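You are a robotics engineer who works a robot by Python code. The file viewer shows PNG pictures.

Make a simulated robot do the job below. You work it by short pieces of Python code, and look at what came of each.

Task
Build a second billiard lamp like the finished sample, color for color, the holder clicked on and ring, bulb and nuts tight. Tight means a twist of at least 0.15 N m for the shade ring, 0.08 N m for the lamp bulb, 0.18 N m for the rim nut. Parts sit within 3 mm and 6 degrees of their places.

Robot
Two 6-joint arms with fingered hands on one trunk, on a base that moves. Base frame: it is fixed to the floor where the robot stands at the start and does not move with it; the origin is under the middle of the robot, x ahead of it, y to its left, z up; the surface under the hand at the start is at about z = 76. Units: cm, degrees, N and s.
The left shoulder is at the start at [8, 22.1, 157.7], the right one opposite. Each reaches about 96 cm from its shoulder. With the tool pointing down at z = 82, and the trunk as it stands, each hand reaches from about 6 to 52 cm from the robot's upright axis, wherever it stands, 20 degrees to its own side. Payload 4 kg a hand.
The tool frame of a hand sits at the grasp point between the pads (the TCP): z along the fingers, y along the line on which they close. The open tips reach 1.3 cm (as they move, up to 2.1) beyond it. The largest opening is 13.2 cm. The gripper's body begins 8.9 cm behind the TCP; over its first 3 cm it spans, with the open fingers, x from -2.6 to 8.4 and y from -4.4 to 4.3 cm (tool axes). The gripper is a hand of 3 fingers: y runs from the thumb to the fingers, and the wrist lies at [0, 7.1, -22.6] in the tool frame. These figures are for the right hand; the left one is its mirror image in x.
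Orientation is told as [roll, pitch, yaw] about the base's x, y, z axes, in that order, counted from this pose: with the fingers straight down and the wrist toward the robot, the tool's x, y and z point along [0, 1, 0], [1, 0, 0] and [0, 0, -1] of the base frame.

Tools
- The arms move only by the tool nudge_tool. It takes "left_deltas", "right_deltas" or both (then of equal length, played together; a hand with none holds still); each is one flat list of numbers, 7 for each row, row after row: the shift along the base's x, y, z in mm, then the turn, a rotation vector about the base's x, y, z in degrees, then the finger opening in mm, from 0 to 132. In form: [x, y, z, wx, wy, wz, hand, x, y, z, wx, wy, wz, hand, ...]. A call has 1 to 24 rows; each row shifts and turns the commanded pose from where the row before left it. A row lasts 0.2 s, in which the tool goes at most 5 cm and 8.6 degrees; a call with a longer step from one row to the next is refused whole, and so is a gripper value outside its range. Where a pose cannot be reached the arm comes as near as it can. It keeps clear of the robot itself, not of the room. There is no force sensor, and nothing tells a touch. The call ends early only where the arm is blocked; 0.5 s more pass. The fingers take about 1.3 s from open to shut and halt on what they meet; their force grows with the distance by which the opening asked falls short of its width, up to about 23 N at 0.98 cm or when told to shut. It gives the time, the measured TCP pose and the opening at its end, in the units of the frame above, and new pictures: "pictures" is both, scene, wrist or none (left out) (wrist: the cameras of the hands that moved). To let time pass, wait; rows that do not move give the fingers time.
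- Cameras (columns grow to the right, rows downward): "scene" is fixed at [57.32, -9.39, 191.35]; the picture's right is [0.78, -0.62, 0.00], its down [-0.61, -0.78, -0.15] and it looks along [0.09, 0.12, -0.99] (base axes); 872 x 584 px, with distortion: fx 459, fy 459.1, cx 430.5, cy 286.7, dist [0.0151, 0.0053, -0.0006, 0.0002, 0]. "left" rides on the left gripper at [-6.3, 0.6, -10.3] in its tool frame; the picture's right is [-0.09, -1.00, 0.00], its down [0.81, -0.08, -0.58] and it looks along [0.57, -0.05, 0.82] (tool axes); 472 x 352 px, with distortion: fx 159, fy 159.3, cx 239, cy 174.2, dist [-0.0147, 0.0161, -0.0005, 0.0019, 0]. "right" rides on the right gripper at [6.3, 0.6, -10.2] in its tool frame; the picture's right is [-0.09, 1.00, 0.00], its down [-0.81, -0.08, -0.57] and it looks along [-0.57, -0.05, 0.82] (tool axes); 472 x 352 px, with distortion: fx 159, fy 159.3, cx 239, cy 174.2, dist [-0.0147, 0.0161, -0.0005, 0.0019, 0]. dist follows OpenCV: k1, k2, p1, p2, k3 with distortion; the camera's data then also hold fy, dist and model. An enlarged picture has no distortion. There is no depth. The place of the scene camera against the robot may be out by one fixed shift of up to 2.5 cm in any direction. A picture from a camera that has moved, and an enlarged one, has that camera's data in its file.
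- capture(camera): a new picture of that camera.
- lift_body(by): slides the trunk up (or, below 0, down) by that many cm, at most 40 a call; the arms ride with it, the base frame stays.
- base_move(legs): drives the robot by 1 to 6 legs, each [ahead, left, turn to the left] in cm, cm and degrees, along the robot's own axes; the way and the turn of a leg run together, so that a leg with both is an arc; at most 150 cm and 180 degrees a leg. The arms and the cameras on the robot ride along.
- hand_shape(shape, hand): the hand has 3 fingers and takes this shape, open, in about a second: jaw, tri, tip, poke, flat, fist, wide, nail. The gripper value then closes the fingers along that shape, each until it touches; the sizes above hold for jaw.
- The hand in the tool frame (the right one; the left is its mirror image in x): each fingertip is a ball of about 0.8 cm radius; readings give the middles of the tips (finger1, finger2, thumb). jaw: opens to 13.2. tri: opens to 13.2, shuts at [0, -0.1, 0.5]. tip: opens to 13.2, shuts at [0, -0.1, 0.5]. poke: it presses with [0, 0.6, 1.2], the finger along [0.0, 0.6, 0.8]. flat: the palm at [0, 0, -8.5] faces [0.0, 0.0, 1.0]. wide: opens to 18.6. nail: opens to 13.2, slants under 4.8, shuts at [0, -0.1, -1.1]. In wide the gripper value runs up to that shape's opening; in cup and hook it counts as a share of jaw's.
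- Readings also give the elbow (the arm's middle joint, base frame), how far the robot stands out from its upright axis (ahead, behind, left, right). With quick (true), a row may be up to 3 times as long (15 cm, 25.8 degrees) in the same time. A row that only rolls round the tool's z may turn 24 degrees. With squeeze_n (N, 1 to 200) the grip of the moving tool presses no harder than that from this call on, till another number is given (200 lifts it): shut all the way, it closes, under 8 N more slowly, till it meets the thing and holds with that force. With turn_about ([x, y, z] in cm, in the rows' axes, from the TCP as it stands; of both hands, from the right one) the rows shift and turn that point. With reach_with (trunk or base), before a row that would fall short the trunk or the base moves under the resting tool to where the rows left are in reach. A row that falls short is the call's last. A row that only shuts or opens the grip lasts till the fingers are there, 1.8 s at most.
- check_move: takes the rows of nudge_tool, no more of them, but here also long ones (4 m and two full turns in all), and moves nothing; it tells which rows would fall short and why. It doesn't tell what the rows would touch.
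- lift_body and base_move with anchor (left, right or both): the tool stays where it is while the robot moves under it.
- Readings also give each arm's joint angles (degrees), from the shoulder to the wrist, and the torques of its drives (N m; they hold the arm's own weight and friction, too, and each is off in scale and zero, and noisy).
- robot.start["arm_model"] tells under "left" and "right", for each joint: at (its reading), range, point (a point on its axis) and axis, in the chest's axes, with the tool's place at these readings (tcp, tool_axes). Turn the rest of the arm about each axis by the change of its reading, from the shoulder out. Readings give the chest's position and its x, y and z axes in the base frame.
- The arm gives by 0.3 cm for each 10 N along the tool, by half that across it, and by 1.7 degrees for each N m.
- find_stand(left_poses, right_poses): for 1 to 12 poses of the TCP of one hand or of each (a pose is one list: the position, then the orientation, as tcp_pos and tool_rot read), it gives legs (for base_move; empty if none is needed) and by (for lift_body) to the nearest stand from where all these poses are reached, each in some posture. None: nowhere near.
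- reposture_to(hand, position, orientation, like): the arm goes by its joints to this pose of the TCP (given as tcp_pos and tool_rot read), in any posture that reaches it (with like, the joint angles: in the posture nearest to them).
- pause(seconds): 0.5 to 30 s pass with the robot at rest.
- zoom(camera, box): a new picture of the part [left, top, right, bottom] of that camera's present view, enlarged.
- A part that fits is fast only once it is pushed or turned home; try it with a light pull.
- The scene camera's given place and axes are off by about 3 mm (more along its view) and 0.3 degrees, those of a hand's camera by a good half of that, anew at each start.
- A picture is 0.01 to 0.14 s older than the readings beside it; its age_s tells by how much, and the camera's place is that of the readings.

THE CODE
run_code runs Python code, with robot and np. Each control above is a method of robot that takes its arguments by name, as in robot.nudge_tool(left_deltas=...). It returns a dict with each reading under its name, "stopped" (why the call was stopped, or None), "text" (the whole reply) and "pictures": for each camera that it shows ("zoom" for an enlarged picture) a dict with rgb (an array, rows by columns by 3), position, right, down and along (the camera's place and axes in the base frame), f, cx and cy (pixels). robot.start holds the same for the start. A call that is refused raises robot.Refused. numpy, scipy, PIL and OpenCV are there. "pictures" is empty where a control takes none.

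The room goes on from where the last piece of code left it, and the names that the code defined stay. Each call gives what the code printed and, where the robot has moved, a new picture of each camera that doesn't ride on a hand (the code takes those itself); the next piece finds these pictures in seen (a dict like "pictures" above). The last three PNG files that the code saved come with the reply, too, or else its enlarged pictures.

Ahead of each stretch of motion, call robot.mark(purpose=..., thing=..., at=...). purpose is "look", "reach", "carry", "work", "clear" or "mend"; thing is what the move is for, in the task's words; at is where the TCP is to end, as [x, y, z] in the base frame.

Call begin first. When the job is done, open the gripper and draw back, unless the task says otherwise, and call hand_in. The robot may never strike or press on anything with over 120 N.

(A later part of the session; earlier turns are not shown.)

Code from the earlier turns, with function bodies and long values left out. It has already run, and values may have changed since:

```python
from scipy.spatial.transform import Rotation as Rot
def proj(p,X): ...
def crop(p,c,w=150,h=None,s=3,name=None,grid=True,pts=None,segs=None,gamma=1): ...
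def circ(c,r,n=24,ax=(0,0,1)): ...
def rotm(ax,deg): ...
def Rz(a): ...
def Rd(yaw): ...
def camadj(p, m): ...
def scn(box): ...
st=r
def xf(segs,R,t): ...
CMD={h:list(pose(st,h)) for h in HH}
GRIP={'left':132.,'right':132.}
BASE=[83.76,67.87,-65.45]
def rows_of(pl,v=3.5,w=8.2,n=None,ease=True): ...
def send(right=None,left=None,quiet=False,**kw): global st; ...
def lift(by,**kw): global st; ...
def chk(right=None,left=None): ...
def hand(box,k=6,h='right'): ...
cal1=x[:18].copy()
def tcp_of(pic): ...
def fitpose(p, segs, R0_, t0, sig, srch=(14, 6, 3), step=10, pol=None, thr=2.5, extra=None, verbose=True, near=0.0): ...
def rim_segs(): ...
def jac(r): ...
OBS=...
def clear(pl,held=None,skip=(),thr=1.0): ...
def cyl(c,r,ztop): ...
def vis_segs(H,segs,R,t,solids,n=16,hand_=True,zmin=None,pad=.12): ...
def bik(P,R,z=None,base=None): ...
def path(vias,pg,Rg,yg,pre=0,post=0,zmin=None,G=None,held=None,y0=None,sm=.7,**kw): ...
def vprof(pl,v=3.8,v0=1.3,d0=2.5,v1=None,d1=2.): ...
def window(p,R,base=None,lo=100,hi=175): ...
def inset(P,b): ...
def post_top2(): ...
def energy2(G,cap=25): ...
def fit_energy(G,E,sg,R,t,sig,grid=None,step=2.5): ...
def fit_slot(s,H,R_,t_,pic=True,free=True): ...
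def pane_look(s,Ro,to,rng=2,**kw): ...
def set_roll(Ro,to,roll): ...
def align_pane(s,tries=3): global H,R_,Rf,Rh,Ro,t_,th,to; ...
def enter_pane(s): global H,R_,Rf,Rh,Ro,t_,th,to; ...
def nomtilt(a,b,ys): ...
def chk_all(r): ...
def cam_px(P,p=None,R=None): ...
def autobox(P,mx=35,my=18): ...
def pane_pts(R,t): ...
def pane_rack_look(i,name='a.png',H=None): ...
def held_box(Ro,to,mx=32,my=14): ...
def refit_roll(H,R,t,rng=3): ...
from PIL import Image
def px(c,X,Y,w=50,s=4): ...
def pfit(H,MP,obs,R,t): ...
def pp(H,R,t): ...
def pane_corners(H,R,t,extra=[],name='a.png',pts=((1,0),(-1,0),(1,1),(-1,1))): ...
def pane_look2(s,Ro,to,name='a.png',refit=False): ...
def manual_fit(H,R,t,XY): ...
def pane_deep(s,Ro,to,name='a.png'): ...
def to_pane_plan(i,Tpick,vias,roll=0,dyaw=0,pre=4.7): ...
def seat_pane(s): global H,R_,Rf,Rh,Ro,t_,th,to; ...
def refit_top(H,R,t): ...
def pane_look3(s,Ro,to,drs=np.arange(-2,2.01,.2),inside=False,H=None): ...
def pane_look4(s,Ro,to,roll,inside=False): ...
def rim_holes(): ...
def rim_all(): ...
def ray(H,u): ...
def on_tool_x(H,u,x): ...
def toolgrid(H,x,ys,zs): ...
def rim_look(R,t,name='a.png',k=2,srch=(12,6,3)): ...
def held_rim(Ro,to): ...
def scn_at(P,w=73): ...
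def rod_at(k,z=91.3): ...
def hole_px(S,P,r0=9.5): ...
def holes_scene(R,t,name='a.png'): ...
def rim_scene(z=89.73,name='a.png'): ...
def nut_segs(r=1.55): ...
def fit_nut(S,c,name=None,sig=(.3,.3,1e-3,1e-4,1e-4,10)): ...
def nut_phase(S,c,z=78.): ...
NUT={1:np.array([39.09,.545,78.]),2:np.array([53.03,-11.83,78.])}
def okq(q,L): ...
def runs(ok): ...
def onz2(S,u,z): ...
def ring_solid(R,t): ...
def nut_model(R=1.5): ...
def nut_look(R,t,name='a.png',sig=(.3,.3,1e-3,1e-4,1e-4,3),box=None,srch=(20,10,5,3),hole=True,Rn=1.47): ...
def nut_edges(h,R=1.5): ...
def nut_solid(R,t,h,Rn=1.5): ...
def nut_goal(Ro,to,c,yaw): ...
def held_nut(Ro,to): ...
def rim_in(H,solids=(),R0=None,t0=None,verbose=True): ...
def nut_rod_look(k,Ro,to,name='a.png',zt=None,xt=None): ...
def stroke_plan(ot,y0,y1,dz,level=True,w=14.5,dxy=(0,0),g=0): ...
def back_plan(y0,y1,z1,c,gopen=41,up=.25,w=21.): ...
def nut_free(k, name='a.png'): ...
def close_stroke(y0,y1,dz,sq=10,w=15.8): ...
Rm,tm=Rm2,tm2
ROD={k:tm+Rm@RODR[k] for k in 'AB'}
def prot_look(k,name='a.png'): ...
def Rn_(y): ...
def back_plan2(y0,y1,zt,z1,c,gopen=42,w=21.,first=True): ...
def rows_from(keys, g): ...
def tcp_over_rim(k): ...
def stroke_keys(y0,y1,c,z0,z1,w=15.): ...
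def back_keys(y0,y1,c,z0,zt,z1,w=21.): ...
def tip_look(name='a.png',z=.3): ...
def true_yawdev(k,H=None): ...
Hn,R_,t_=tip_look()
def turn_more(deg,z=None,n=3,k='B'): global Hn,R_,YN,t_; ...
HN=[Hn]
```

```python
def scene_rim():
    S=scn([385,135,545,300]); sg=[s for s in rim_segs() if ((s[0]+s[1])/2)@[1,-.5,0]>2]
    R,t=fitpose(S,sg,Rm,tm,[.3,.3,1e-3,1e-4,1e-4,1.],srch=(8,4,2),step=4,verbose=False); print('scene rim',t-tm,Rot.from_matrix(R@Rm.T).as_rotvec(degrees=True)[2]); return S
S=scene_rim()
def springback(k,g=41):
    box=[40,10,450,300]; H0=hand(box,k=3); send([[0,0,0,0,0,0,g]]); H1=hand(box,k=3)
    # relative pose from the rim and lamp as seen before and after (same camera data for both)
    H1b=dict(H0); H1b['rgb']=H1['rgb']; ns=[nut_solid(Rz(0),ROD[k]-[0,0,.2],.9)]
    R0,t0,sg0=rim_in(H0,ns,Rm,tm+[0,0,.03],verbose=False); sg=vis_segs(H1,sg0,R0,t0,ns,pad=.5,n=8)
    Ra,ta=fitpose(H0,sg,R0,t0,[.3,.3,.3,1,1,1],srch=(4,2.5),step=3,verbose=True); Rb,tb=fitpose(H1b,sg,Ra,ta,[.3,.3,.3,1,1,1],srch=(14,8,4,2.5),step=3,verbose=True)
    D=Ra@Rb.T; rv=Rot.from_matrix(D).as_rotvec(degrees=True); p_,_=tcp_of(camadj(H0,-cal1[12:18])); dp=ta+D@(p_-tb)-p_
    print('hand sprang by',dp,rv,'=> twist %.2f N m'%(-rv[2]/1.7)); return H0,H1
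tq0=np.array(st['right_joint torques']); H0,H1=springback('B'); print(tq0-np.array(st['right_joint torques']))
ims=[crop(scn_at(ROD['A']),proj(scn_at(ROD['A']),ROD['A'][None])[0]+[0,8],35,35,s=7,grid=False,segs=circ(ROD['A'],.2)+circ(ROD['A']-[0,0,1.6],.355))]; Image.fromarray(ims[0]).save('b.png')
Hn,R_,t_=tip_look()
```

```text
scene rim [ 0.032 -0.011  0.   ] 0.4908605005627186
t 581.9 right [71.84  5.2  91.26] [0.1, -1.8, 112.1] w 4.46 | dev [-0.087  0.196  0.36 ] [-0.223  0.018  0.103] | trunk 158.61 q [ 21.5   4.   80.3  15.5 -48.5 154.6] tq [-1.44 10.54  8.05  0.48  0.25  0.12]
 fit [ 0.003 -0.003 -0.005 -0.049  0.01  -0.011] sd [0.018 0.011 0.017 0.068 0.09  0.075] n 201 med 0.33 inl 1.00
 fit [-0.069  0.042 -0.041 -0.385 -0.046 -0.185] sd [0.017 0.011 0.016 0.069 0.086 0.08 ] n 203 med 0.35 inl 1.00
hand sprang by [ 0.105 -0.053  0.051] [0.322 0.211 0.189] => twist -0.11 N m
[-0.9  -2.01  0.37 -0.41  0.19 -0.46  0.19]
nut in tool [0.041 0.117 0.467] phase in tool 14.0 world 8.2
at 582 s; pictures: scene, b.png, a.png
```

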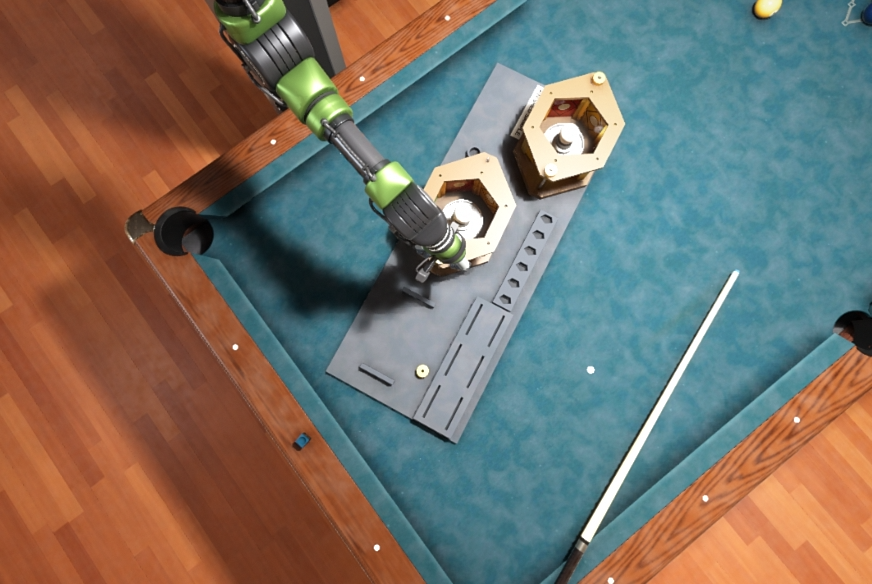

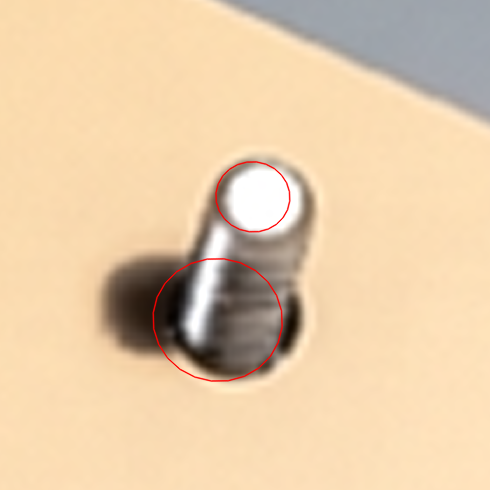

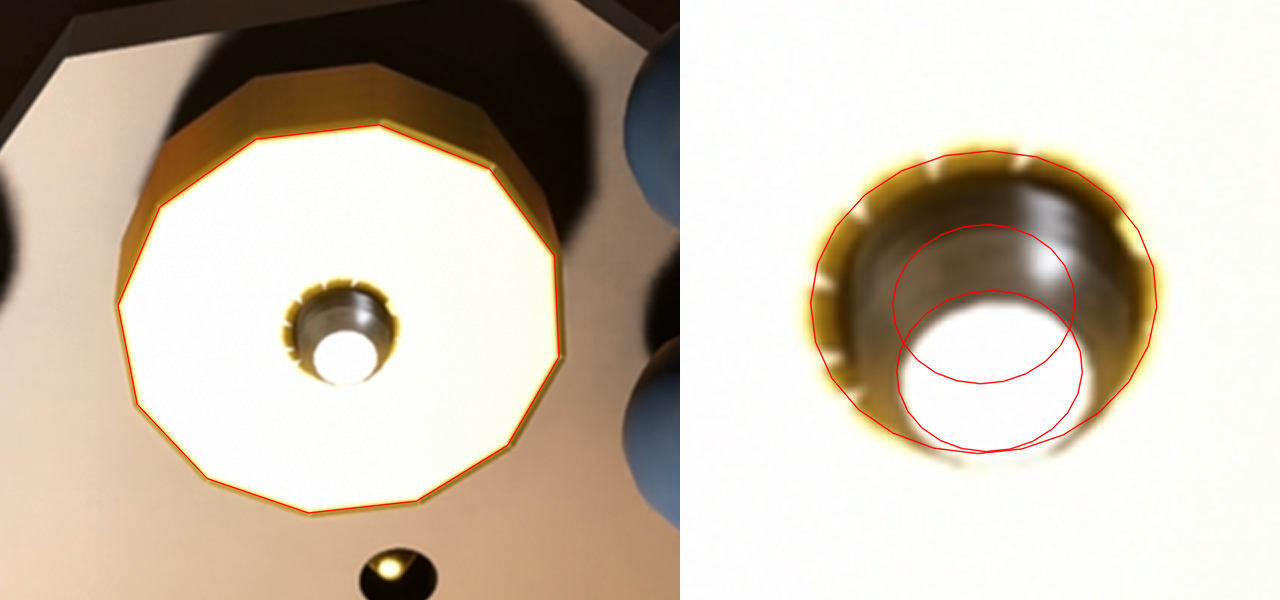

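```python
OT=np.array([0,.18,.4]); NC=np.array([71.77,5.11])
r=rows_from(back_keys(-248,-31,NC,90.9,91.45,90.99)[1:],41); print(np.round(r[:3],1)); send(r)
Hn,R_,t_=tip_look(); true_yawdev('B'); print(st['right_fingertips']); YN=-31.
```

```text
q6 min -113.3 L 68.4 q7 -48 155
every row is in reach
[[-0.6 -0.6  3.6  0.   0.   7.  41. ]
 [ 0.5  0.4  1.5 -0.  -0.  20.2 41. ]
 [ 0.3  0.6  0.3  0.   0.  20.2 41. ]]
t 585.2 right [71.63  5.46 91.31] [0.0, -1.8, -30.9] w 4.08 | dev [0.026 0.25  0.32 ] [0.103 0.172 0.1  ] | trunk 158.67 q [  13.5   21.2   57.1  -28.1 -104.1  -48.3] tq [-0.65 15.37  6.79  0.11 -0.37  0.  ]
nut in tool [0.046 0.209 0.3  ] phase in tool 21.5 world 7.6
true dev [-0.077 -0.216  0.51 ] [-0.056  0.173 -0.014] TCP above rim 1.75 rod in tool [ 0.486 -0.047  0.398]
[[1.12, 2.86, 0.55], [-1.26, 2.72, 0.56], [0.0, -2.86, 0.4]]
at 585 s; pictures: scene, a.png
```

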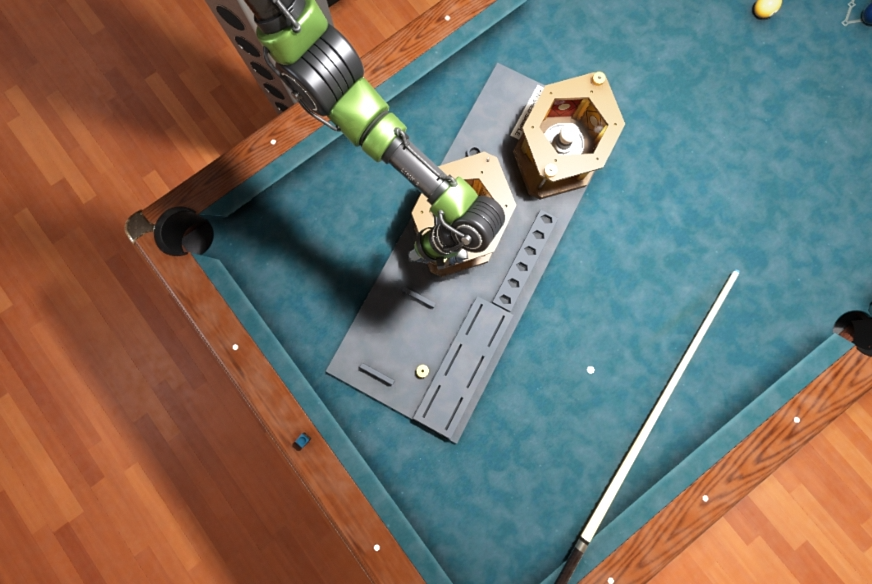

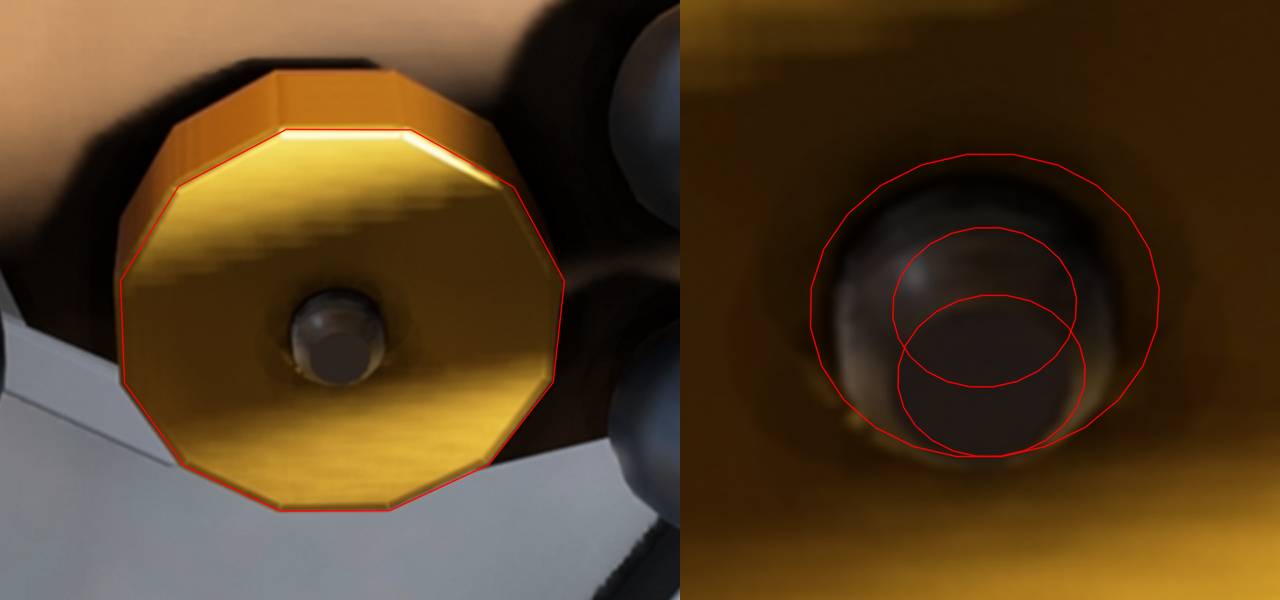

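```python
keys=[(-31,*NC,90.99)]+[(y,*NC,z) for y,z in zip((-36,-48,-60,-66),(90.93,90.88,90.87,90.87))]; YN=-66.
r=rows_from(keys,0); r[1,:3]+=r[0,:3]; r[0,:6]=0; send(r,squeeze_n=20); print(st['right_fingertips'])
Hn,R_,t_=tip_look(); true_yawdev('B'); HN=[Hn]
```

```text
q6 min -110.9 L 68.6 q7 -48 -17
every row is in reach
t 587.7 right [71.59  5.61 91.24] [-0.4, -1.9, -65.8] w 2.2 | dev [-0.101  0.323  0.37 ] [-0.072  0.406  0.186] | trunk 158.67 q [  16.8   25.1   50.8  -11.1 -112.2  -17. ] tq [-1.14 16.51  6.59  0.44 -0.72  0.1 ]
[[1.2, 1.82, 0.47], [-1.18, 1.92, 0.44], [-0.07, -1.76, 0.29]]
nut in tool [0.011 0.25  0.301] phase in tool 20.1 world 4.2
true dev [0.06  0.462 0.501] [-0.652  1.297 -0.137] TCP above rim 1.62 rod in tool [-0.13   0.279  0.411]
at 588 s; pictures: scene, a.png
```

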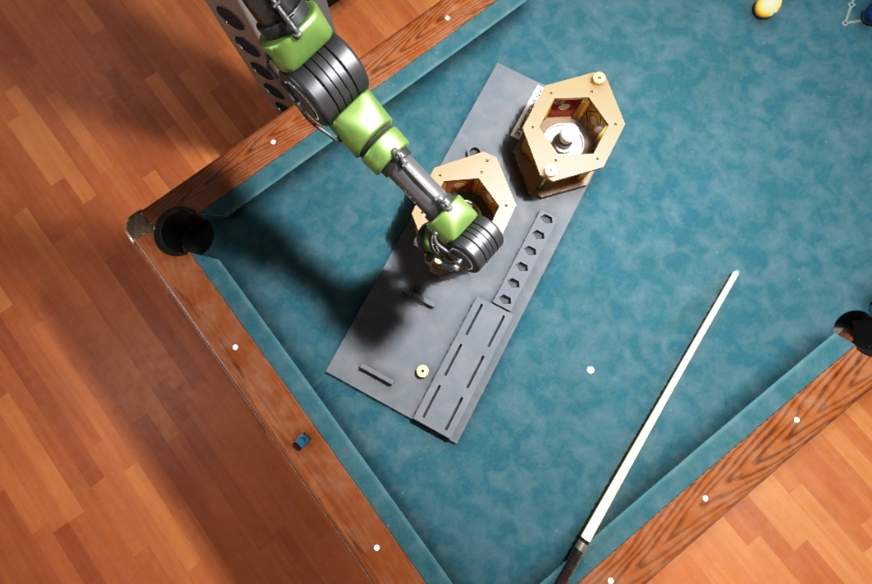

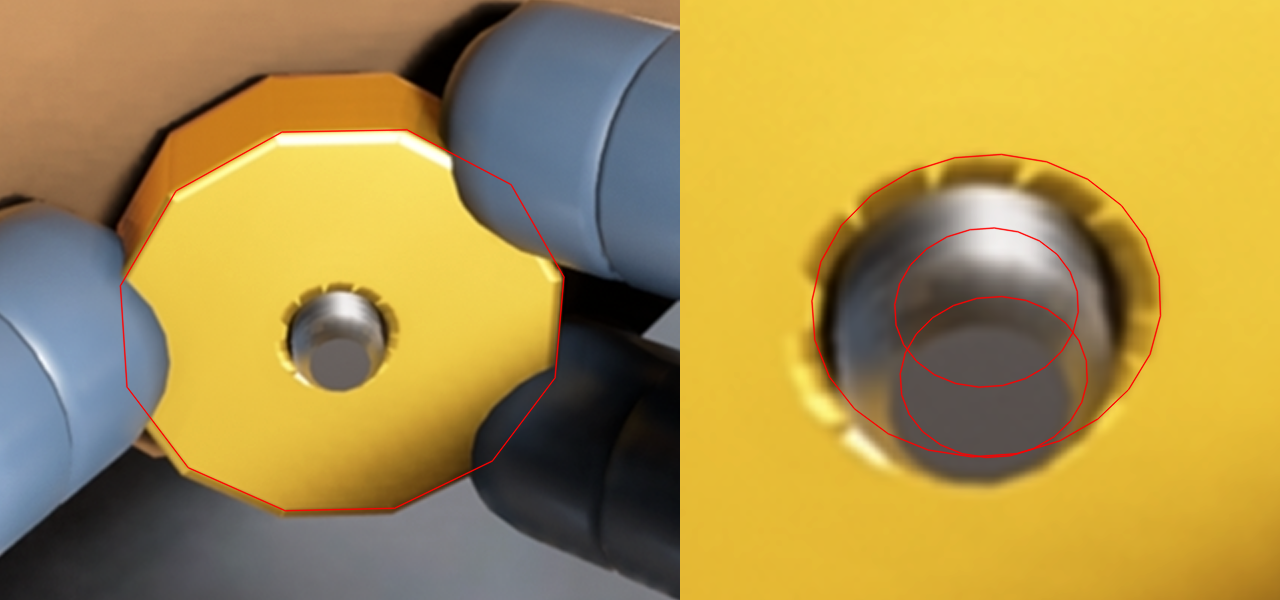

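```python
def rim_lift_A(name='b.png'):
    S=scn_at(ROD['A']); u=proj(S,ROD['A'][None])[0]+[1,0]; g=S['rgb'].astype(float).min(2); Y,X=np.mgrid[:g.shape[0],:g.shape[1]]
    for it in range(4):
        w=np.clip((g-225)/25,0,1)*(np.hypot(X-u[0],Y-u[1])<6.6); u=np.array([(w*X).sum(),(w*Y).sum()])/w.sum()
    tip=onz2(S,u,91.35)
    sg=[s for s in rim_segs()[6:] if min(s[0][0],s[1][0])>5]; sg=[(a,b) if abs(a[0]-b[0])<1 else ((a+(b-a)*.5,b) if b[0]>a[0] else (a,a+(b-a)*.5)) for a,b in sg]
    c=np.array([12.545,.03,0]); R,t=fitpose(S,[(a-c,b-c) for a,b in sg],Rm,tm+Rm@c,[.4,.4,1e-3,1e-4,1e-4,.3],srch=(12,6,3),step=2,verbose=False)
    d=tip[:2]-np.array(S['position'])[:2]; k=np.linalg.norm(d)/(S['position'][2]-91.35); d/=np.linalg.norm(d); e=t[:2]-tip[:2]
    print('rod tip',tip,'rim hole - rod: along view %.3f across %.3f => rim raised %.2f'%(e@d,e[1]*d[0]-e[0]*d[1],e@d/k))
    crop(S,u+[0,8],75,75,s=5,grid=False,segs=circ(tip,.2)+circ(t,.355)+xf([(a-c,b-c) for a,b in sg],R,t),name=name)
rim_lift_A()
```

```text
rod tip [94.399 16.371 91.35 ] rim hole - rod: along view 0.118 across 0.123 => rim raised 0.26
at 588 s; pictures: b.png
```

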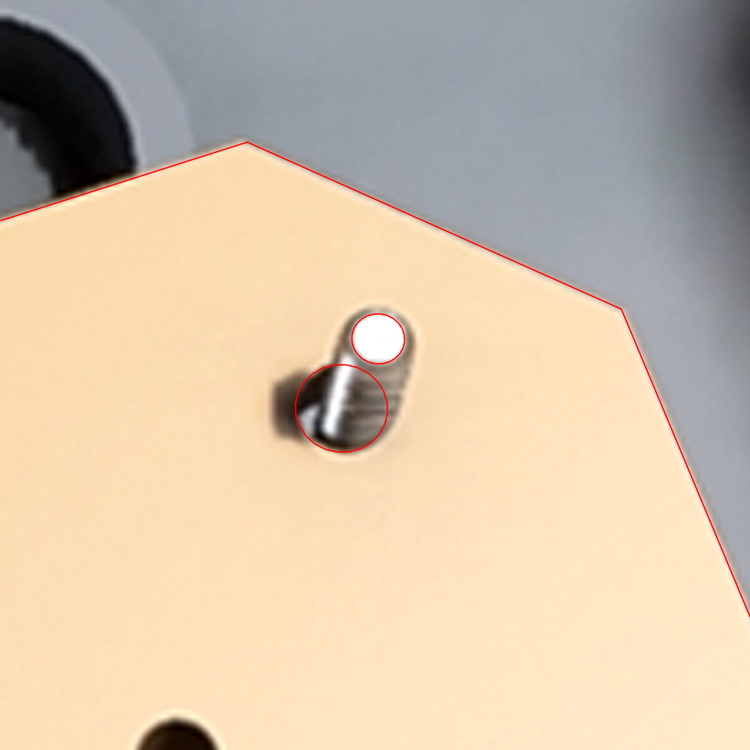

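```python
rim_lift_A('b.png'); Hn,R_,t_=tip_look('a.png'); true_yawdev('B')
H=hand([0,0,472,352],k=2); Image.fromarray(H['rgb']).save('c.png')
print(st['text'])
```

```text
rod tip [94.399 16.371 91.35 ] rim hole - rod: along view 0.118 across 0.123 => rim raised 0.26
nut in tool [0.098 0.231 0.098] phase in tool 21.8 world 2.6
true dev [0.06  0.462 0.502] [-0.652  1.301 -0.137] TCP above rim 1.62 rod in tool [-0.13   0.279  0.411]
clock: 587.7
left_tcp_pos: [165.76, 14.49, 138.45]
left_tool_rot: [0.0, -67.5, -43.4]
left_width: 5.96
left_shape: jaw
left_fingertips: [[-1.17, 3.86, 0.48], [1.16, 3.82, 0.48], [0.02, -3.87, 0.39]]
left_joint angles: [22.0, 50.9, 0.0, 73.2, 0.1, -96.4, 0.0]
left_joint torques: [1.64, 22.54, 0.35, 6.52, -0.24, 0.72, 0.11]
left_elbow: [130.01, 48.38, 138.03]
right_tcp_pos: [71.59, 5.61, 91.24]
right_tool_rot: [-0.4, -1.9, -65.8]
right_width: 2.2
right_shape: jaw
right_fingertips: [[1.2, 1.82, 0.47], [-1.18, 1.92, 0.44], [-0.07, -1.76, 0.29]]
right_joint angles: [16.8, 25.1, 0.0, 50.8, -11.1, -112.2, -17.0]
right_joint torques: [-1.14, 16.51, -0.11, 6.59, 0.44, -0.72, 0.1]
right_elbow: [70.0, 32.33, 126.29]
right joints allow a turn about the tool's z of: [190.0, -150.0]
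trunk travel left (down, up): [-83.9, 0.1]
robot x, y, heading: [83.76, 67.87, -65.6]
stands out: [86.3, 29.0, 55.0, 41.8]
chest position: [84.29, 67.38, 158.67]
chest axes: [[0.4175, -0.9086, -0.0035], [0.9087, 0.4176, -0.0002], [0.0016, -0.0031, 1.0]]
at 588 s; pictures: b.png, a.png, c.png
```

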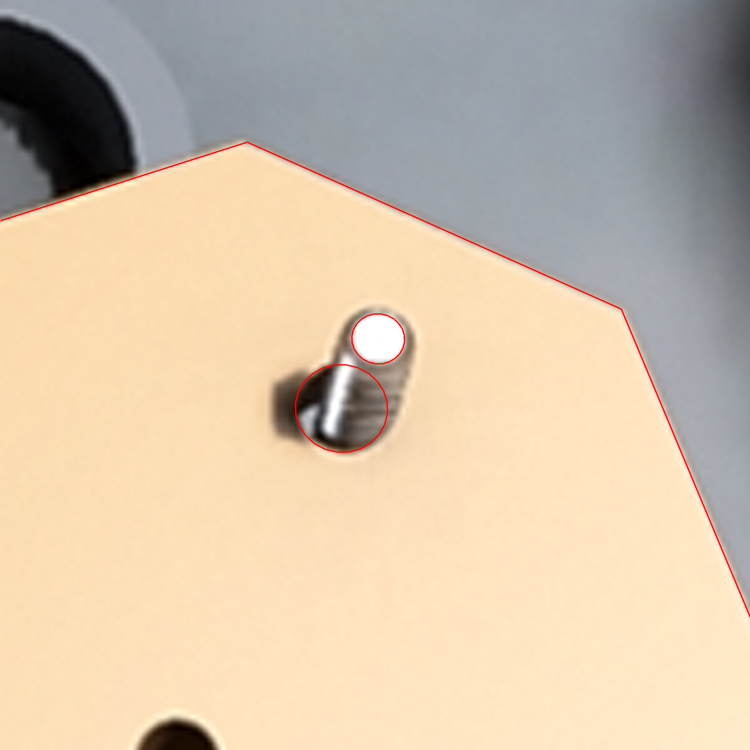

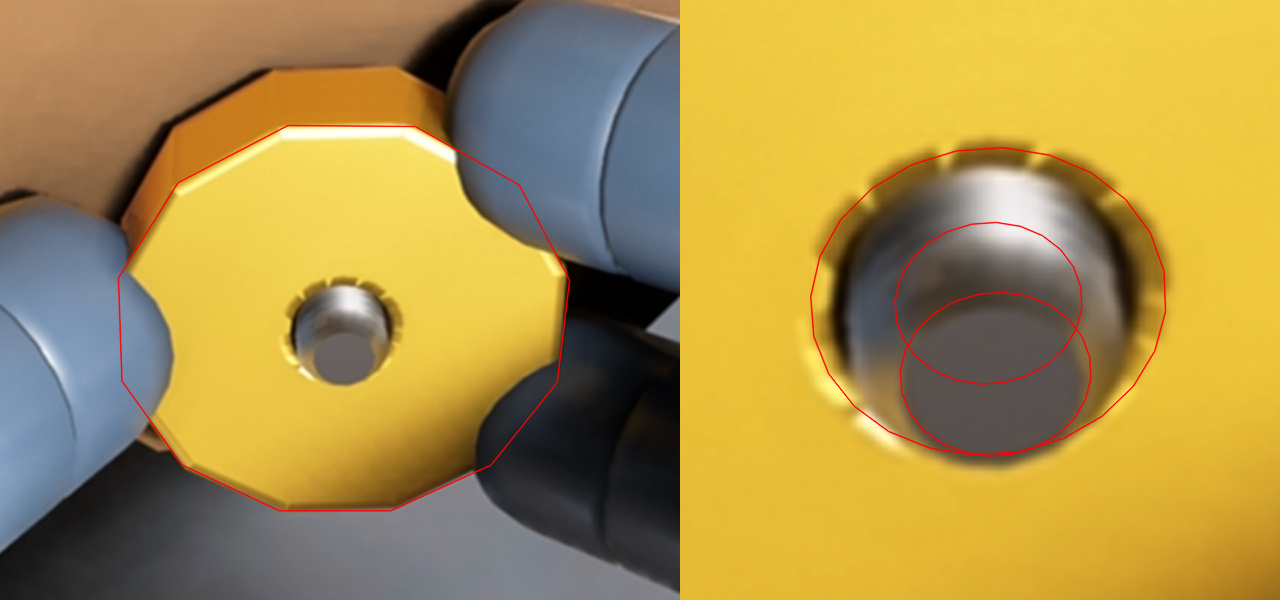

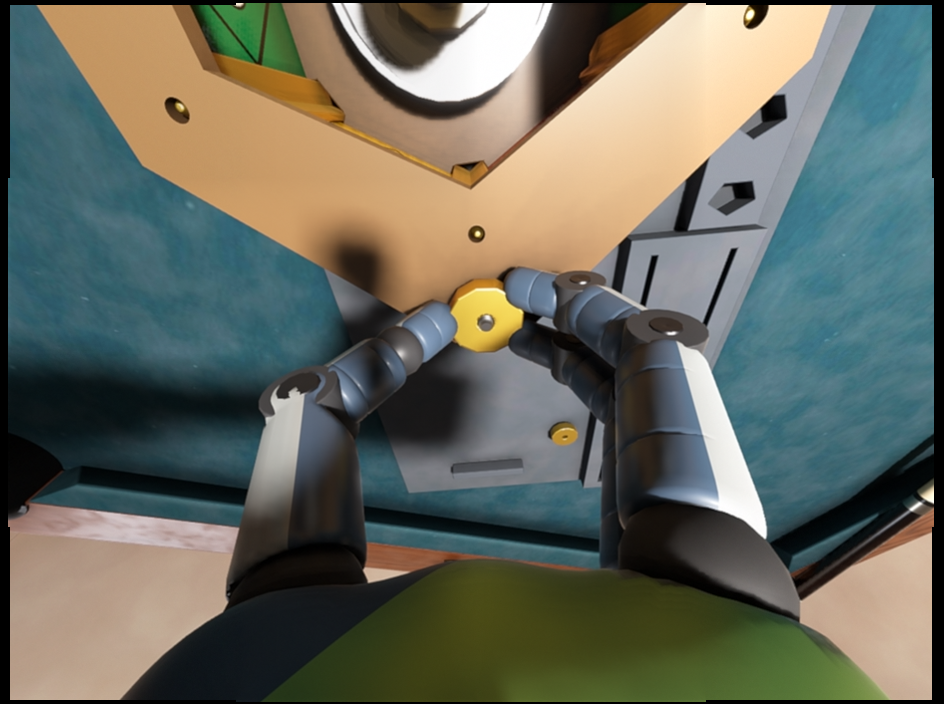

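```python
robot.mark(purpose='mend',thing='rim nut',at=[71.6,5.1,91.2])
ks=stroke_keys(0,-115,NC,90.87,90.96); ks=[(YN-y,cx,cy,z) for y,cx,cy,z in ks]; print(np.round(ks,2))
r=rows_from(ks,0); send(r); YN=ks[-1][0]
rim_lift_A('b.png'); Hn,R_,t_=tip_look('a.png'); true_yawdev('B')
H=hand([0,0,472,352],k=2); Image.fromarray(H['rgb']).save('c.png')
```

```text
[[-58.09  71.77   5.11  90.88]
 [-43.72  71.77   5.11  90.89]
 [-29.34  71.77   5.11  90.9 ]
 [-14.97  71.77   5.11  90.91]
 [ -0.59  71.77   5.11  90.92]
 [ 13.78  71.77   5.11  90.93]
 [ 28.16  71.77   5.11  90.94]
 [ 42.53  71.77   5.11  90.95]
 [ 49.    71.77   5.11  90.96]]
q6 min -110.9 L 68.6 q7 -117 -17
every row is in reach
t 590.1 right [71.47  5.33 91.29] [0.1, -2.1, 49.2] w 2.19 | dev [-0.173  0.366  0.33 ] [0.141 0.01  0.204] | trunk 158.5 q [  13.1    7.1   76.5  -33.3  -62.5 -117.3] tq [-2.59 11.34  7.75  0.18 -0.15  0.01]
rod tip [94.399 16.37  91.35 ] rim hole - rod: along view 0.009 across -0.013 => rim raised 0.02
nut in tool [0.002 0.23  0.301] phase in tool 22.4 world 26.6
true dev [-0.01   0.267  0.415] [ 0.073 -0.068  0.255] TCP above rim 1.63 rod in tool [0.042 0.209 0.408]
at 590 s; pictures: scene, b.png, a.png, c.png
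```

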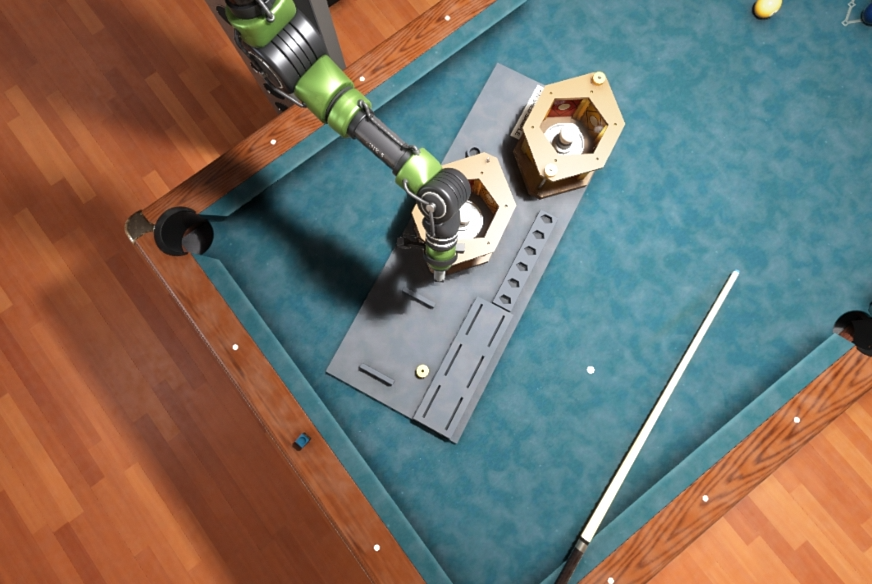

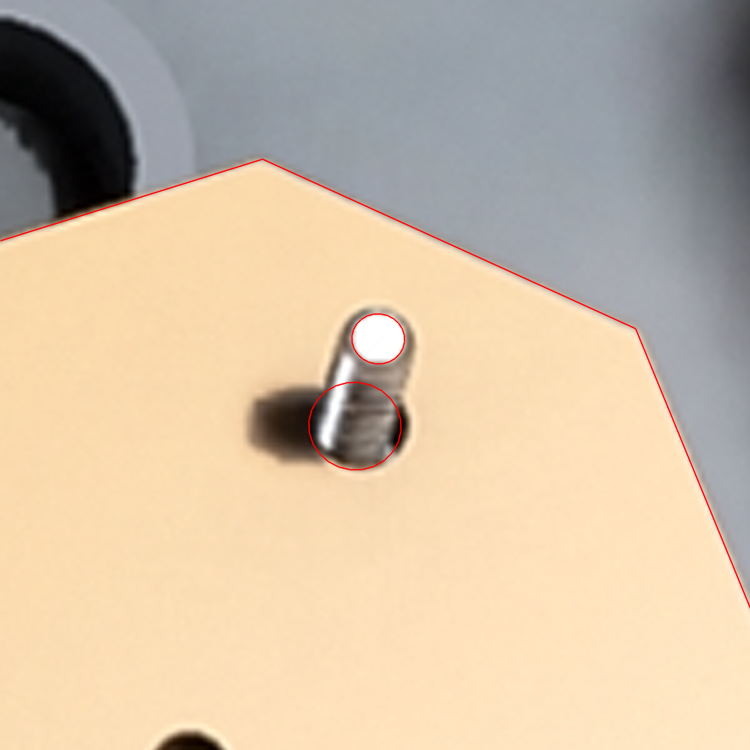

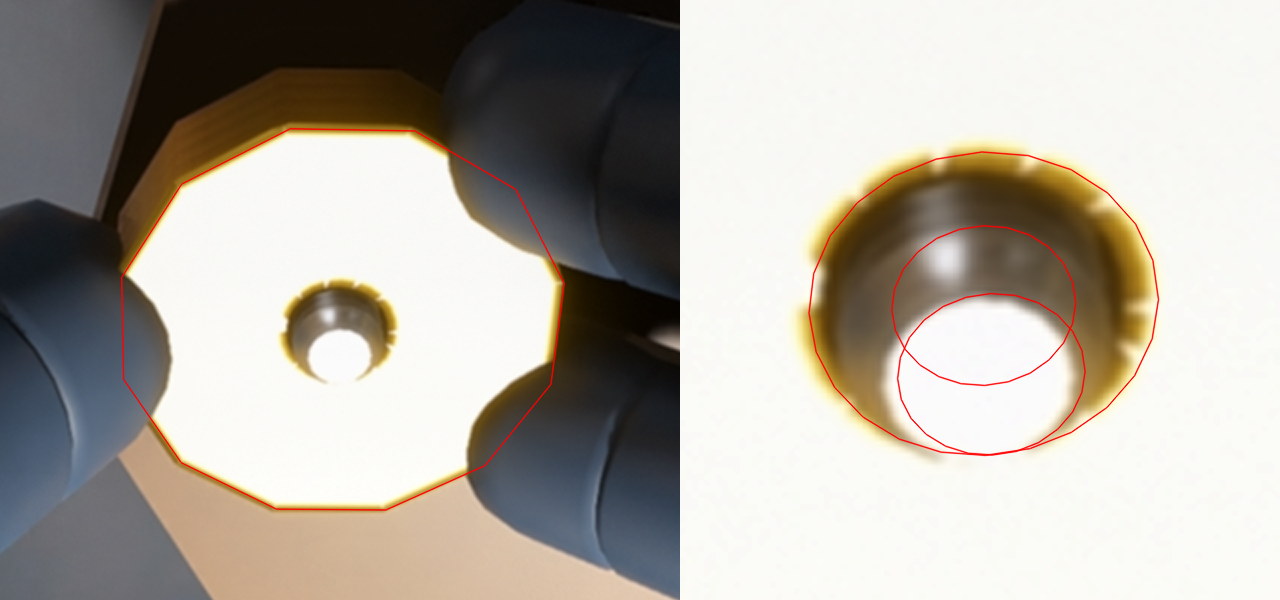

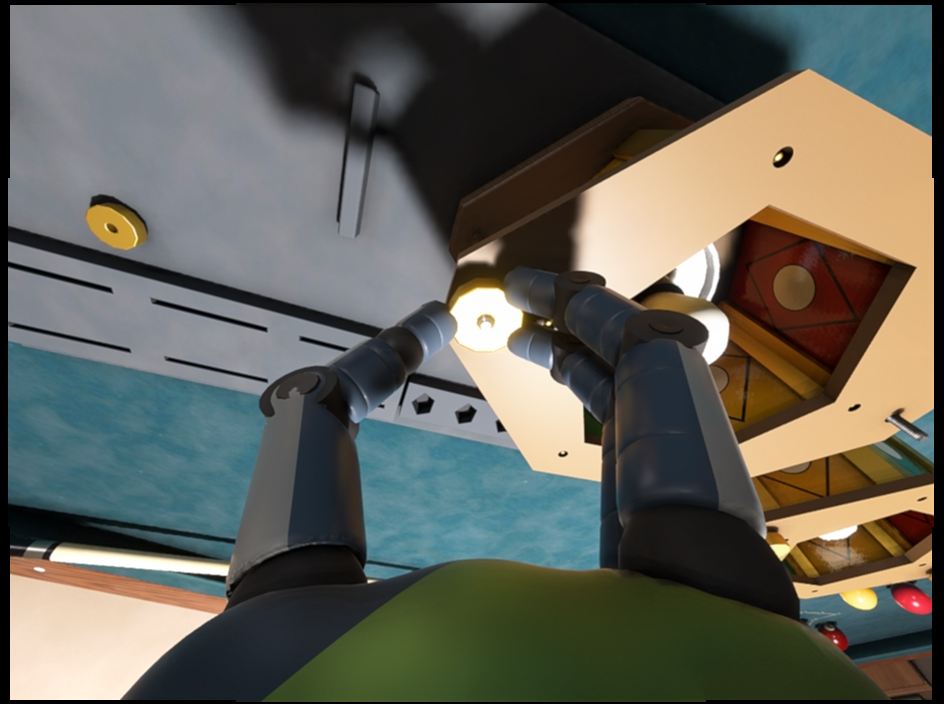

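```python
print(BASE, NUT, NUT[2])
ys=np.arange(110,-256,-20.)
print(ys)
for k in 'AB':
  for pit in(0,-2):
    for back in(0,3,5,7):
        b=(BASE[0]-back*np.cos(np.radians(BASE[2])),BASE[1]-back*np.sin(np.radians(BASE[2])),BASE[2])
        Rs=np.array([Rd(y)@rotm((1,0,0),pit) for y in ys]); P=np.array([np.r_[ROD[k][:2]-[0,.32]-(R@OT)[:2],91.6] for R in Rs])
        q,L=bik(P,Rs,158.7,b); print(k,pit,back,'q6',np.round(q[:,4]).astype(int),'Lmax %.1f'%L.max())
    print('q7',np.round(q[:,5]).astype(int)); print('q5',np.round(q[:,3]).astype(int))
print(list(OBS.keys()))
```

```text
[83.76, 67.87, -65.45] {1: array([39.09 ,  0.545, 78.   ]), 2: array([ 53.03, -11.83,  78.  ])} [ 53.03 -11.83  78.  ]
[ 110.   90.   70.   50.   30.   10.  -10.  -30.  -50.  -70.  -90. -110. -130. -150. -170. -190. -210. -230. -250.]
A 0 0 q6 [ -48  -58  -70  -83  -94 -103 -110 -115 -116 -115 -112 -105  -96  -85  -73  -60  -50  -45  -48] Lmax 67.7
A 0 3 q6 [ -47  -56  -68  -80  -91 -100 -107 -110 -112 -111 -108 -102  -94  -84  -72  -60  -49  -44  -47] Lmax 69.9
A 0 5 q6 [ -46  -55  -67  -79  -89  -98 -103 -106 -106 -106 -104 -100  -93  -83  -71  -59  -49  -44  -46] Lmax 71.4
A 0 7 q6 [ -45  -54  -65  -77  -87  -94  -97  -98 -100  -99  -96  -96  -90  -81  -70  -58  -48  -43  -45] Lmax 73.0
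q7 [-154 -126 -105  -87  -70  -53  -35  -18   -3   12   28   46   63   80   98  117  142  173 -154]
q5 [-17 -32 -39 -41 -39 -33 -24 -14  -2   9  20  30  37  41  40  35  24   4 -17]
A -2 0 q6 [ -50  -59  -70  -82  -93 -103 -110 -114 -116 -115 -111 -104  -95  -85  -73  -61  -51  -47  -50] Lmax 66.9
A -2 3 q6 [ -49  -57  -68  -80  -91 -100 -106 -110 -112 -111 -108 -102  -94  -83  -72  -60  -51  -46  -49] Lmax 69.1
A -2 5 q6 [ -48  -56  -67  -78  -89  -97 -103 -107 -108 -107 -105 -100  -92  -82  -71  -60  -50  -46  -48] Lmax 70.6
A -2 7 q6 [ -47  -55  -65  -77  -86  -94  -99  -99  -98  -98 -100  -96  -90  -81  -70  -59  -49  -45  -47] Lmax 72.2
q7 [-155 -128 -107  -88  -71  -54  -37  -19   -3   13   30   47   65   82   99  119  144  174 -155]
q5 [-15 -29 -37 -39 -37 -32 -23 -13  -2   9  20  29  35  39  38  33  22   4 -15]
B 0 0 q6 [ -47  -45  -51  -62  -74  -86  -96 -105 -110 -113 -114 -112 -107 -100  -91  -79  -67  -55  -47] Lmax 69.1
B 0 3 q6 [ -45  -44  -50  -61  -73  -85  -94 -101 -105 -107 -107 -106 -103  -97  -88  -77  -65  -53  -45] Lmax 71.3
B 0 5 q6 [ -44  -43  -50  -60  -72  -83  -92  -97  -96 -100 -100  -97  -98  -94  -86  -75  -63  -52  -44] Lmax 72.8
B 0 7 q6 [ -43  -42  -49  -59  -71  -81  -88  -90  -97 -100 -101  -98  -91  -89  -83  -73  -61  -50  -43] Lmax 74.3
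q7 [ 160 -166 -136 -112  -93  -75  -58  -39  -25   -9    6   22   36   54   72   89  108  131  160]
q5 [ 13  -9 -27 -37 -41 -40 -36 -28 -18  -7   5  16  26  35  40  41  39  30  13]
B -2 0 q6 [ -48  -47  -52  -62  -74  -86  -96 -104 -110 -113 -113 -111 -107  -99  -90  -79  -67  -56  -48] Lmax 68.3
B -2 3 q6 [ -47  -46  -52  -62  -73  -84  -94 -101 -106 -108 -108 -106 -103  -96  -87  -77  -65  -54  -47] Lmax 70.5
B -2 5 q6 [ -46  -45  -51  -61  -72  -83  -91  -98 -100 -100  -99 -101  -99  -93  -85  -75  -64  -53  -46] Lmax 72.0
B -2 7 q6 [-45 -44 -50 -60 -71 -81 -88 -91 -95 -98 -99 -96 -90 -89 -82 -73 -62 -51 -45] Lmax 73.5
q7 [ 161 -167 -137 -114  -94  -77  -59  -41  -25   -9    6   22   37   56   73   91  110  133  161]
q5 [ 12  -8 -25 -35 -39 -38 -34 -27 -17  -7   5  15  25  33  38  39  36  27  12]
['rodA', 'rodB', 'sample', 'snut', 'plate', 'tray', 'holder', 'bulb', 'rackbar', 'post1', 'post2', 'post3', 'post0', 'post5', 'post4', 'prack', 'pane_5', 'pane_3', 'pane_4', 'pane_1', 'pane_0', 'pane_2', 'bar1', 'bar2', 'rim', 'nut2']
(vias, pg, Rg, yg, pre=0, post=0, zmin=None, G=None, held=None, y0=None, sm=0.7, preR=None, **kw)
at 590 s; pictures: none, as the robot has not moved
```

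```python
OBS['nut1']=cyl(ROD['B'],1.5,91.05)
Rg=Rd(30.2); DEV=np.array([.05,.3,.33])
pg=np.r_[NUT[2][:2]-(Rg@[0,.2,0])[:2],78.15+2.2+22]-DEV
print(pg, window(pg-[0,0,22+2.2],Rg), window(pg,Rg))
GR=GRIP['right']; GRIP['right']=44
pl=path([],pg,Rg,30.2,pre=2.5,y0=49)
GRIP['right']=GR
print(np.round(pl['P'][::len(pl['P'])//12],1)); print(pl['G'][::30])
r=rows_of(pl,v=vprof(pl,v1=2.5)); print(np.round(r,1)); chk(r); clear(pl)
```

```text
[ 52.807 -12.231 102.02 ] (np.float64(100.0), np.float64(138.5)) (np.float64(103.0), np.float64(162.5))
right out of reach 0 tilt 0 qmin [  13.    7.   46.  -35.  -67. -122.] qmax [  32.   39.   81.  -32.  -62. -118.] jump 0.3
clear {'nut1': (1.34, 0.04, 12)}
right out of reach 0 tilt 0 qmin [  13.    7.   46.  -35.  -67. -122.] qmax [  32.   39.   80.  -32.  -62. -117.] jump 0.3
clear {'post3': (0.59, 0.0, 25), 'pane_3': (1.25, 0.0, 13), 'pane_2': (0.85, 0.0, 12), 'rim': (-0.33, 0.0, 12), 'nut1': (0.49, 0.0, 0)}
[[ 71.6   5.   91. ]
 [ 71.4   4.8  93.3]
 [ 69.9   3.4  94.2]
 [ 68.2   1.8  95. ]
 [ 66.5   0.2  95.8]
 [ 64.8  -1.3  96.6]
 [ 63.   -2.9  97.4]
 [ 61.3  -4.5  98.1]
 [ 59.6  -6.   98.9]
 [ 57.9  -7.6  99.7]
 [ 56.2  -9.2 100.5]
 [ 54.5 -10.7 101.3]]
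[44. 44. 44. 44. 44. 44. 44. 44. 44. 44.]
[[ -0.   -0.    6.7  -0.    0.   -0.   44. ]
 [ -0.7  -0.7  13.   -0.    0.   -0.1  44. ]
 [-15.3 -14.   12.6  -0.1   0.1  -1.5  44. ]
 [-25.  -22.8  11.4  -0.2   0.2  -2.5  44. ]
 [-25.  -22.8  11.4  -0.2   0.2  -2.5  44. ]
 [-25.  -22.8  11.4  -0.2   0.2  -2.5  44. ]
 [-25.  -22.8  11.4  -0.2   0.2  -2.5  44. ]
 [-25.  -22.8  11.4  -0.2   0.2  -2.5  44. ]
 [-25.  -22.8  11.4  -0.2   0.2  -2.5  44. ]
 [-15.7 -14.4   7.2  -0.1   0.1  -1.6  44. ]
 [ -6.6  -6.    3.   -0.    0.1  -0.7  44. ]]
every row is in reach
clear {'rodB': (1.56, 0.16, 12), 'post3': (0.59, 0.0, 25), 'pane_3': (1.25, 0.0, 13), 'pane_2': (0.85, 0.0, 12), 'rim': (-0.33, 0.0, 12), 'nut1': (0.49, 0.0, 0)}
at 590 s; pictures: scene
```

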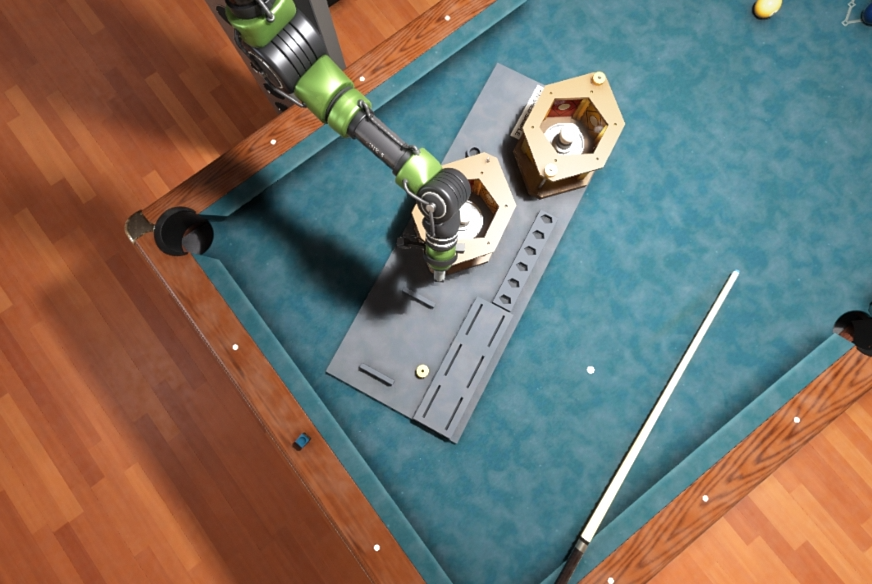

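```python
robot.mark(purpose='clear',thing='rim nut',at=[71.5,5.3,94])
send([[0,0,0,0,0,0,44]])
robot.mark(purpose='reach',thing='second rim nut',at=[52.9,-11.9,80.3])
pl=path([],pg,Rg,30.2,pre=3.1,y0=49); r=rows_of(pl,v=vprof(pl,v1=2.5)); send(r)
lift(-22)
H,Ro,to,R_,t_=nut_look(Rz(15.2),NUT[2])
```

```text
t 591.3 right [71.52  5.37 91.28] [0.1, -2.1, 48.9] w 4.46 | dev [-0.123  0.406  0.32 ] [ 0.141  0.01  -0.096] | trunk 158.51 q [  13.1    7.2   76.3  -33.4  -62.6 -117.1] tq [-1.31 11.26  7.79 -0.01  0.13  0.07]
right out of reach 0 tilt 0 qmin [  13.    7.   46.  -35.  -67. -123.] qmax [  32.   39.   82.  -32.  -62. -118.] jump 0.3
clear {}
right out of reach 0 tilt 0 qmin [  13.    7.   46.  -35.  -67. -123.] qmax [  32.   39.   82.  -32.  -62. -117.] jump 0.3
clear {'post3': (0.59, 0.0, 25), 'pane_3': (1.25, 0.0, 13), 'pane_2': (0.85, 0.0, 12), 'rim': (-0.33, 0.0, 12), 'nut1': (0.49, 0.0, 0)}
t 594.5 right [ 52.9  -12.   102.48] [-0.1, 0.0, 30.2] w 4.52 | dev [0.093 0.231 0.46 ] [-0.088 -0.05   0.003] | trunk 158.47 q [  32.7   37.9   48.2  -34.2  -63.  -118.6] tq [-1.57 20.33  8.14 -0.01  0.06  0.01]
t 597.9 right [ 52.91 -11.88  80.43] [-0.1, 0.0, 30.2] w 4.52 | dev [0.103 0.351 0.41 ] [-0.088 -0.05   0.003] | trunk 136.74 q [  32.7   38.    47.8  -34.3  -62.8 -118.5] tq [-1.56 21.1   7.21 -0.16  0.22  0.12]
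 fit [ 0.077  0.029  0.    -0.     0.    -0.399] sd [0.004 0.004 0.001 0.    0.    0.944] n 158 med 0.99 inl 0.70
nut [ 53.097 -11.782  78.   ] yaw 14.8 in tool [-0.101  0.189  2.538] axis in tool [-0.005 -0.    -1.   ] tcp [ 52.878 -11.779  80.538]
at 598 s; pictures: scene, a.png
```

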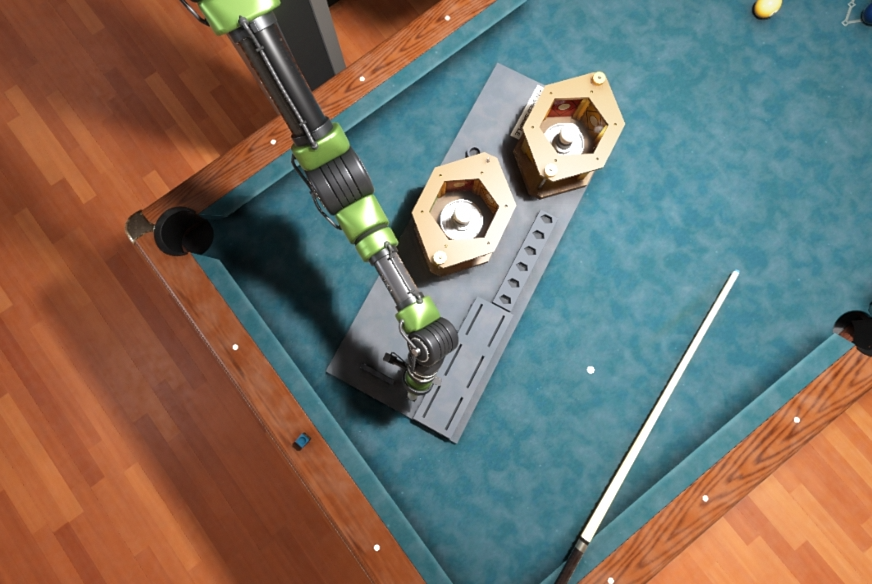

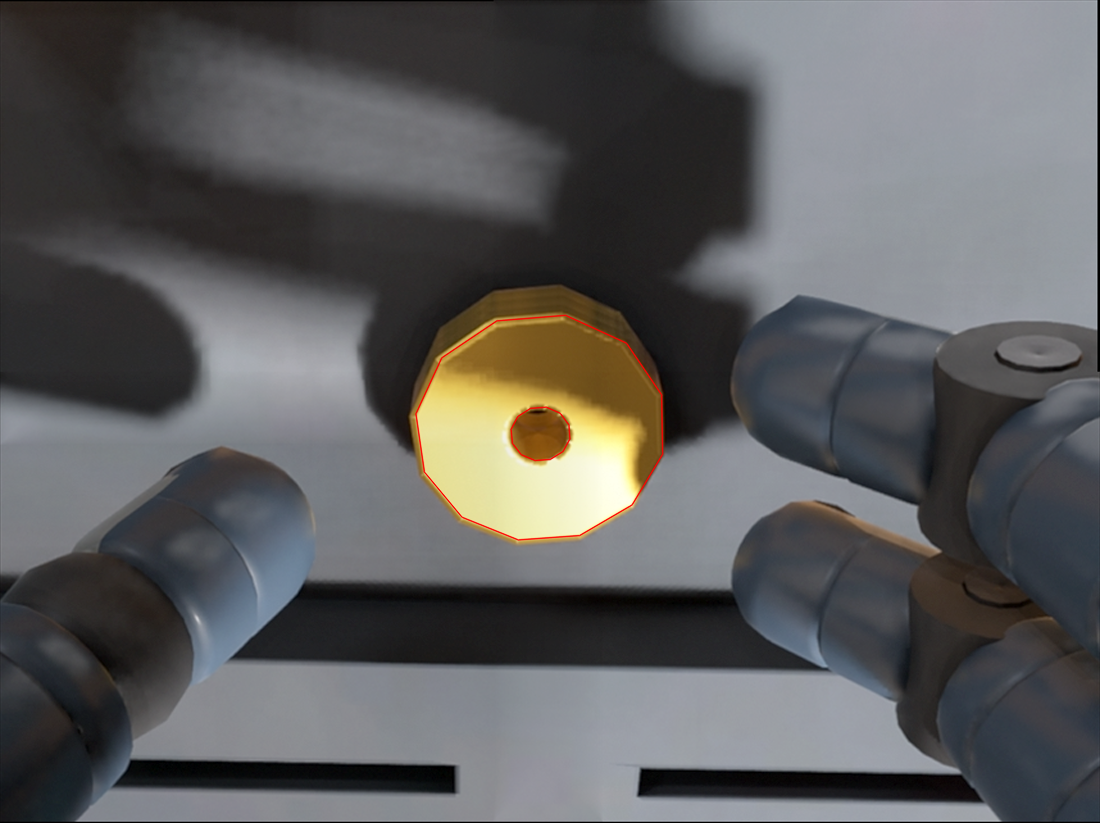

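```python
Rt=CMD['right'][1]; d=Rt@(to-np.array([0,.17,.15])); print(d)
pg=CMD['right'][0]+d
clear(dict(P=np.array([pg+DEV]),R=[Rt],G=[44]),skip=('nut2',))
print(OBS['prack'](np.array([t_+Rt@[x,2.9,z] for x in(-1.2,-2,-2.5,-3) for z in (1.2,0,-2)])).round(2))
```

```text
[ 0.067 -0.078 -2.388]
clear {'tray': (-0.41, 0.0, 38), 'prack': (0.9, 0.0, 13)}
[1.82 1.82 2.69 1.02 1.02 2.23 0.53 0.53 2.05 0.03 0.03 1.98]
at 598 s; pictures: none, as the robot has not moved
```

```python
robot.mark(purpose='reach',thing='second rim nut',at=[52.95,-11.85,78.15])
send([[d[0]*6,d[1]*6,d[2]*3.5,0,0,0,44],[d[0]*4,d[1]*4,d[2]*4.3,0,0,0,44],[0,0,d[2]*2.2,0,0,0,44]])
H,Ro,to,R_,t_=nut_look(R_,t_); print(st['right_fingertips'])
```

```text
t 599.0 right [ 52.97 -12.01  78.25] [-0.2, 0.1, 30.3] w 4.46 | dev [0.096 0.299 0.618] [-0.224 -0.014  0.103] | trunk 136.68 q [  32.6   40.    40.5  -36.   -58.5 -114.9] tq [-1.22 17.21  6.08  0.14 -0.06  0.11]
 fit [-0.059 -0.031  0.119  0.    -0.     1.031] sd [0.003 0.007 0.012 0.    0.    0.557] n 170 med 0.44 inl 0.69
nut [ 53.048 -11.826  78.12 ] yaw 15.8 in tool [0.248 0.161 0.222] axis in tool [-0.005  0.    -1.   ] tcp [ 53.035 -12.121  78.343]
[[1.21, 2.99, 0.54], [-1.15, 2.98, 0.53], [0.08, -3.16, 0.39]]
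at 599 s; pictures: scene, a.png
```

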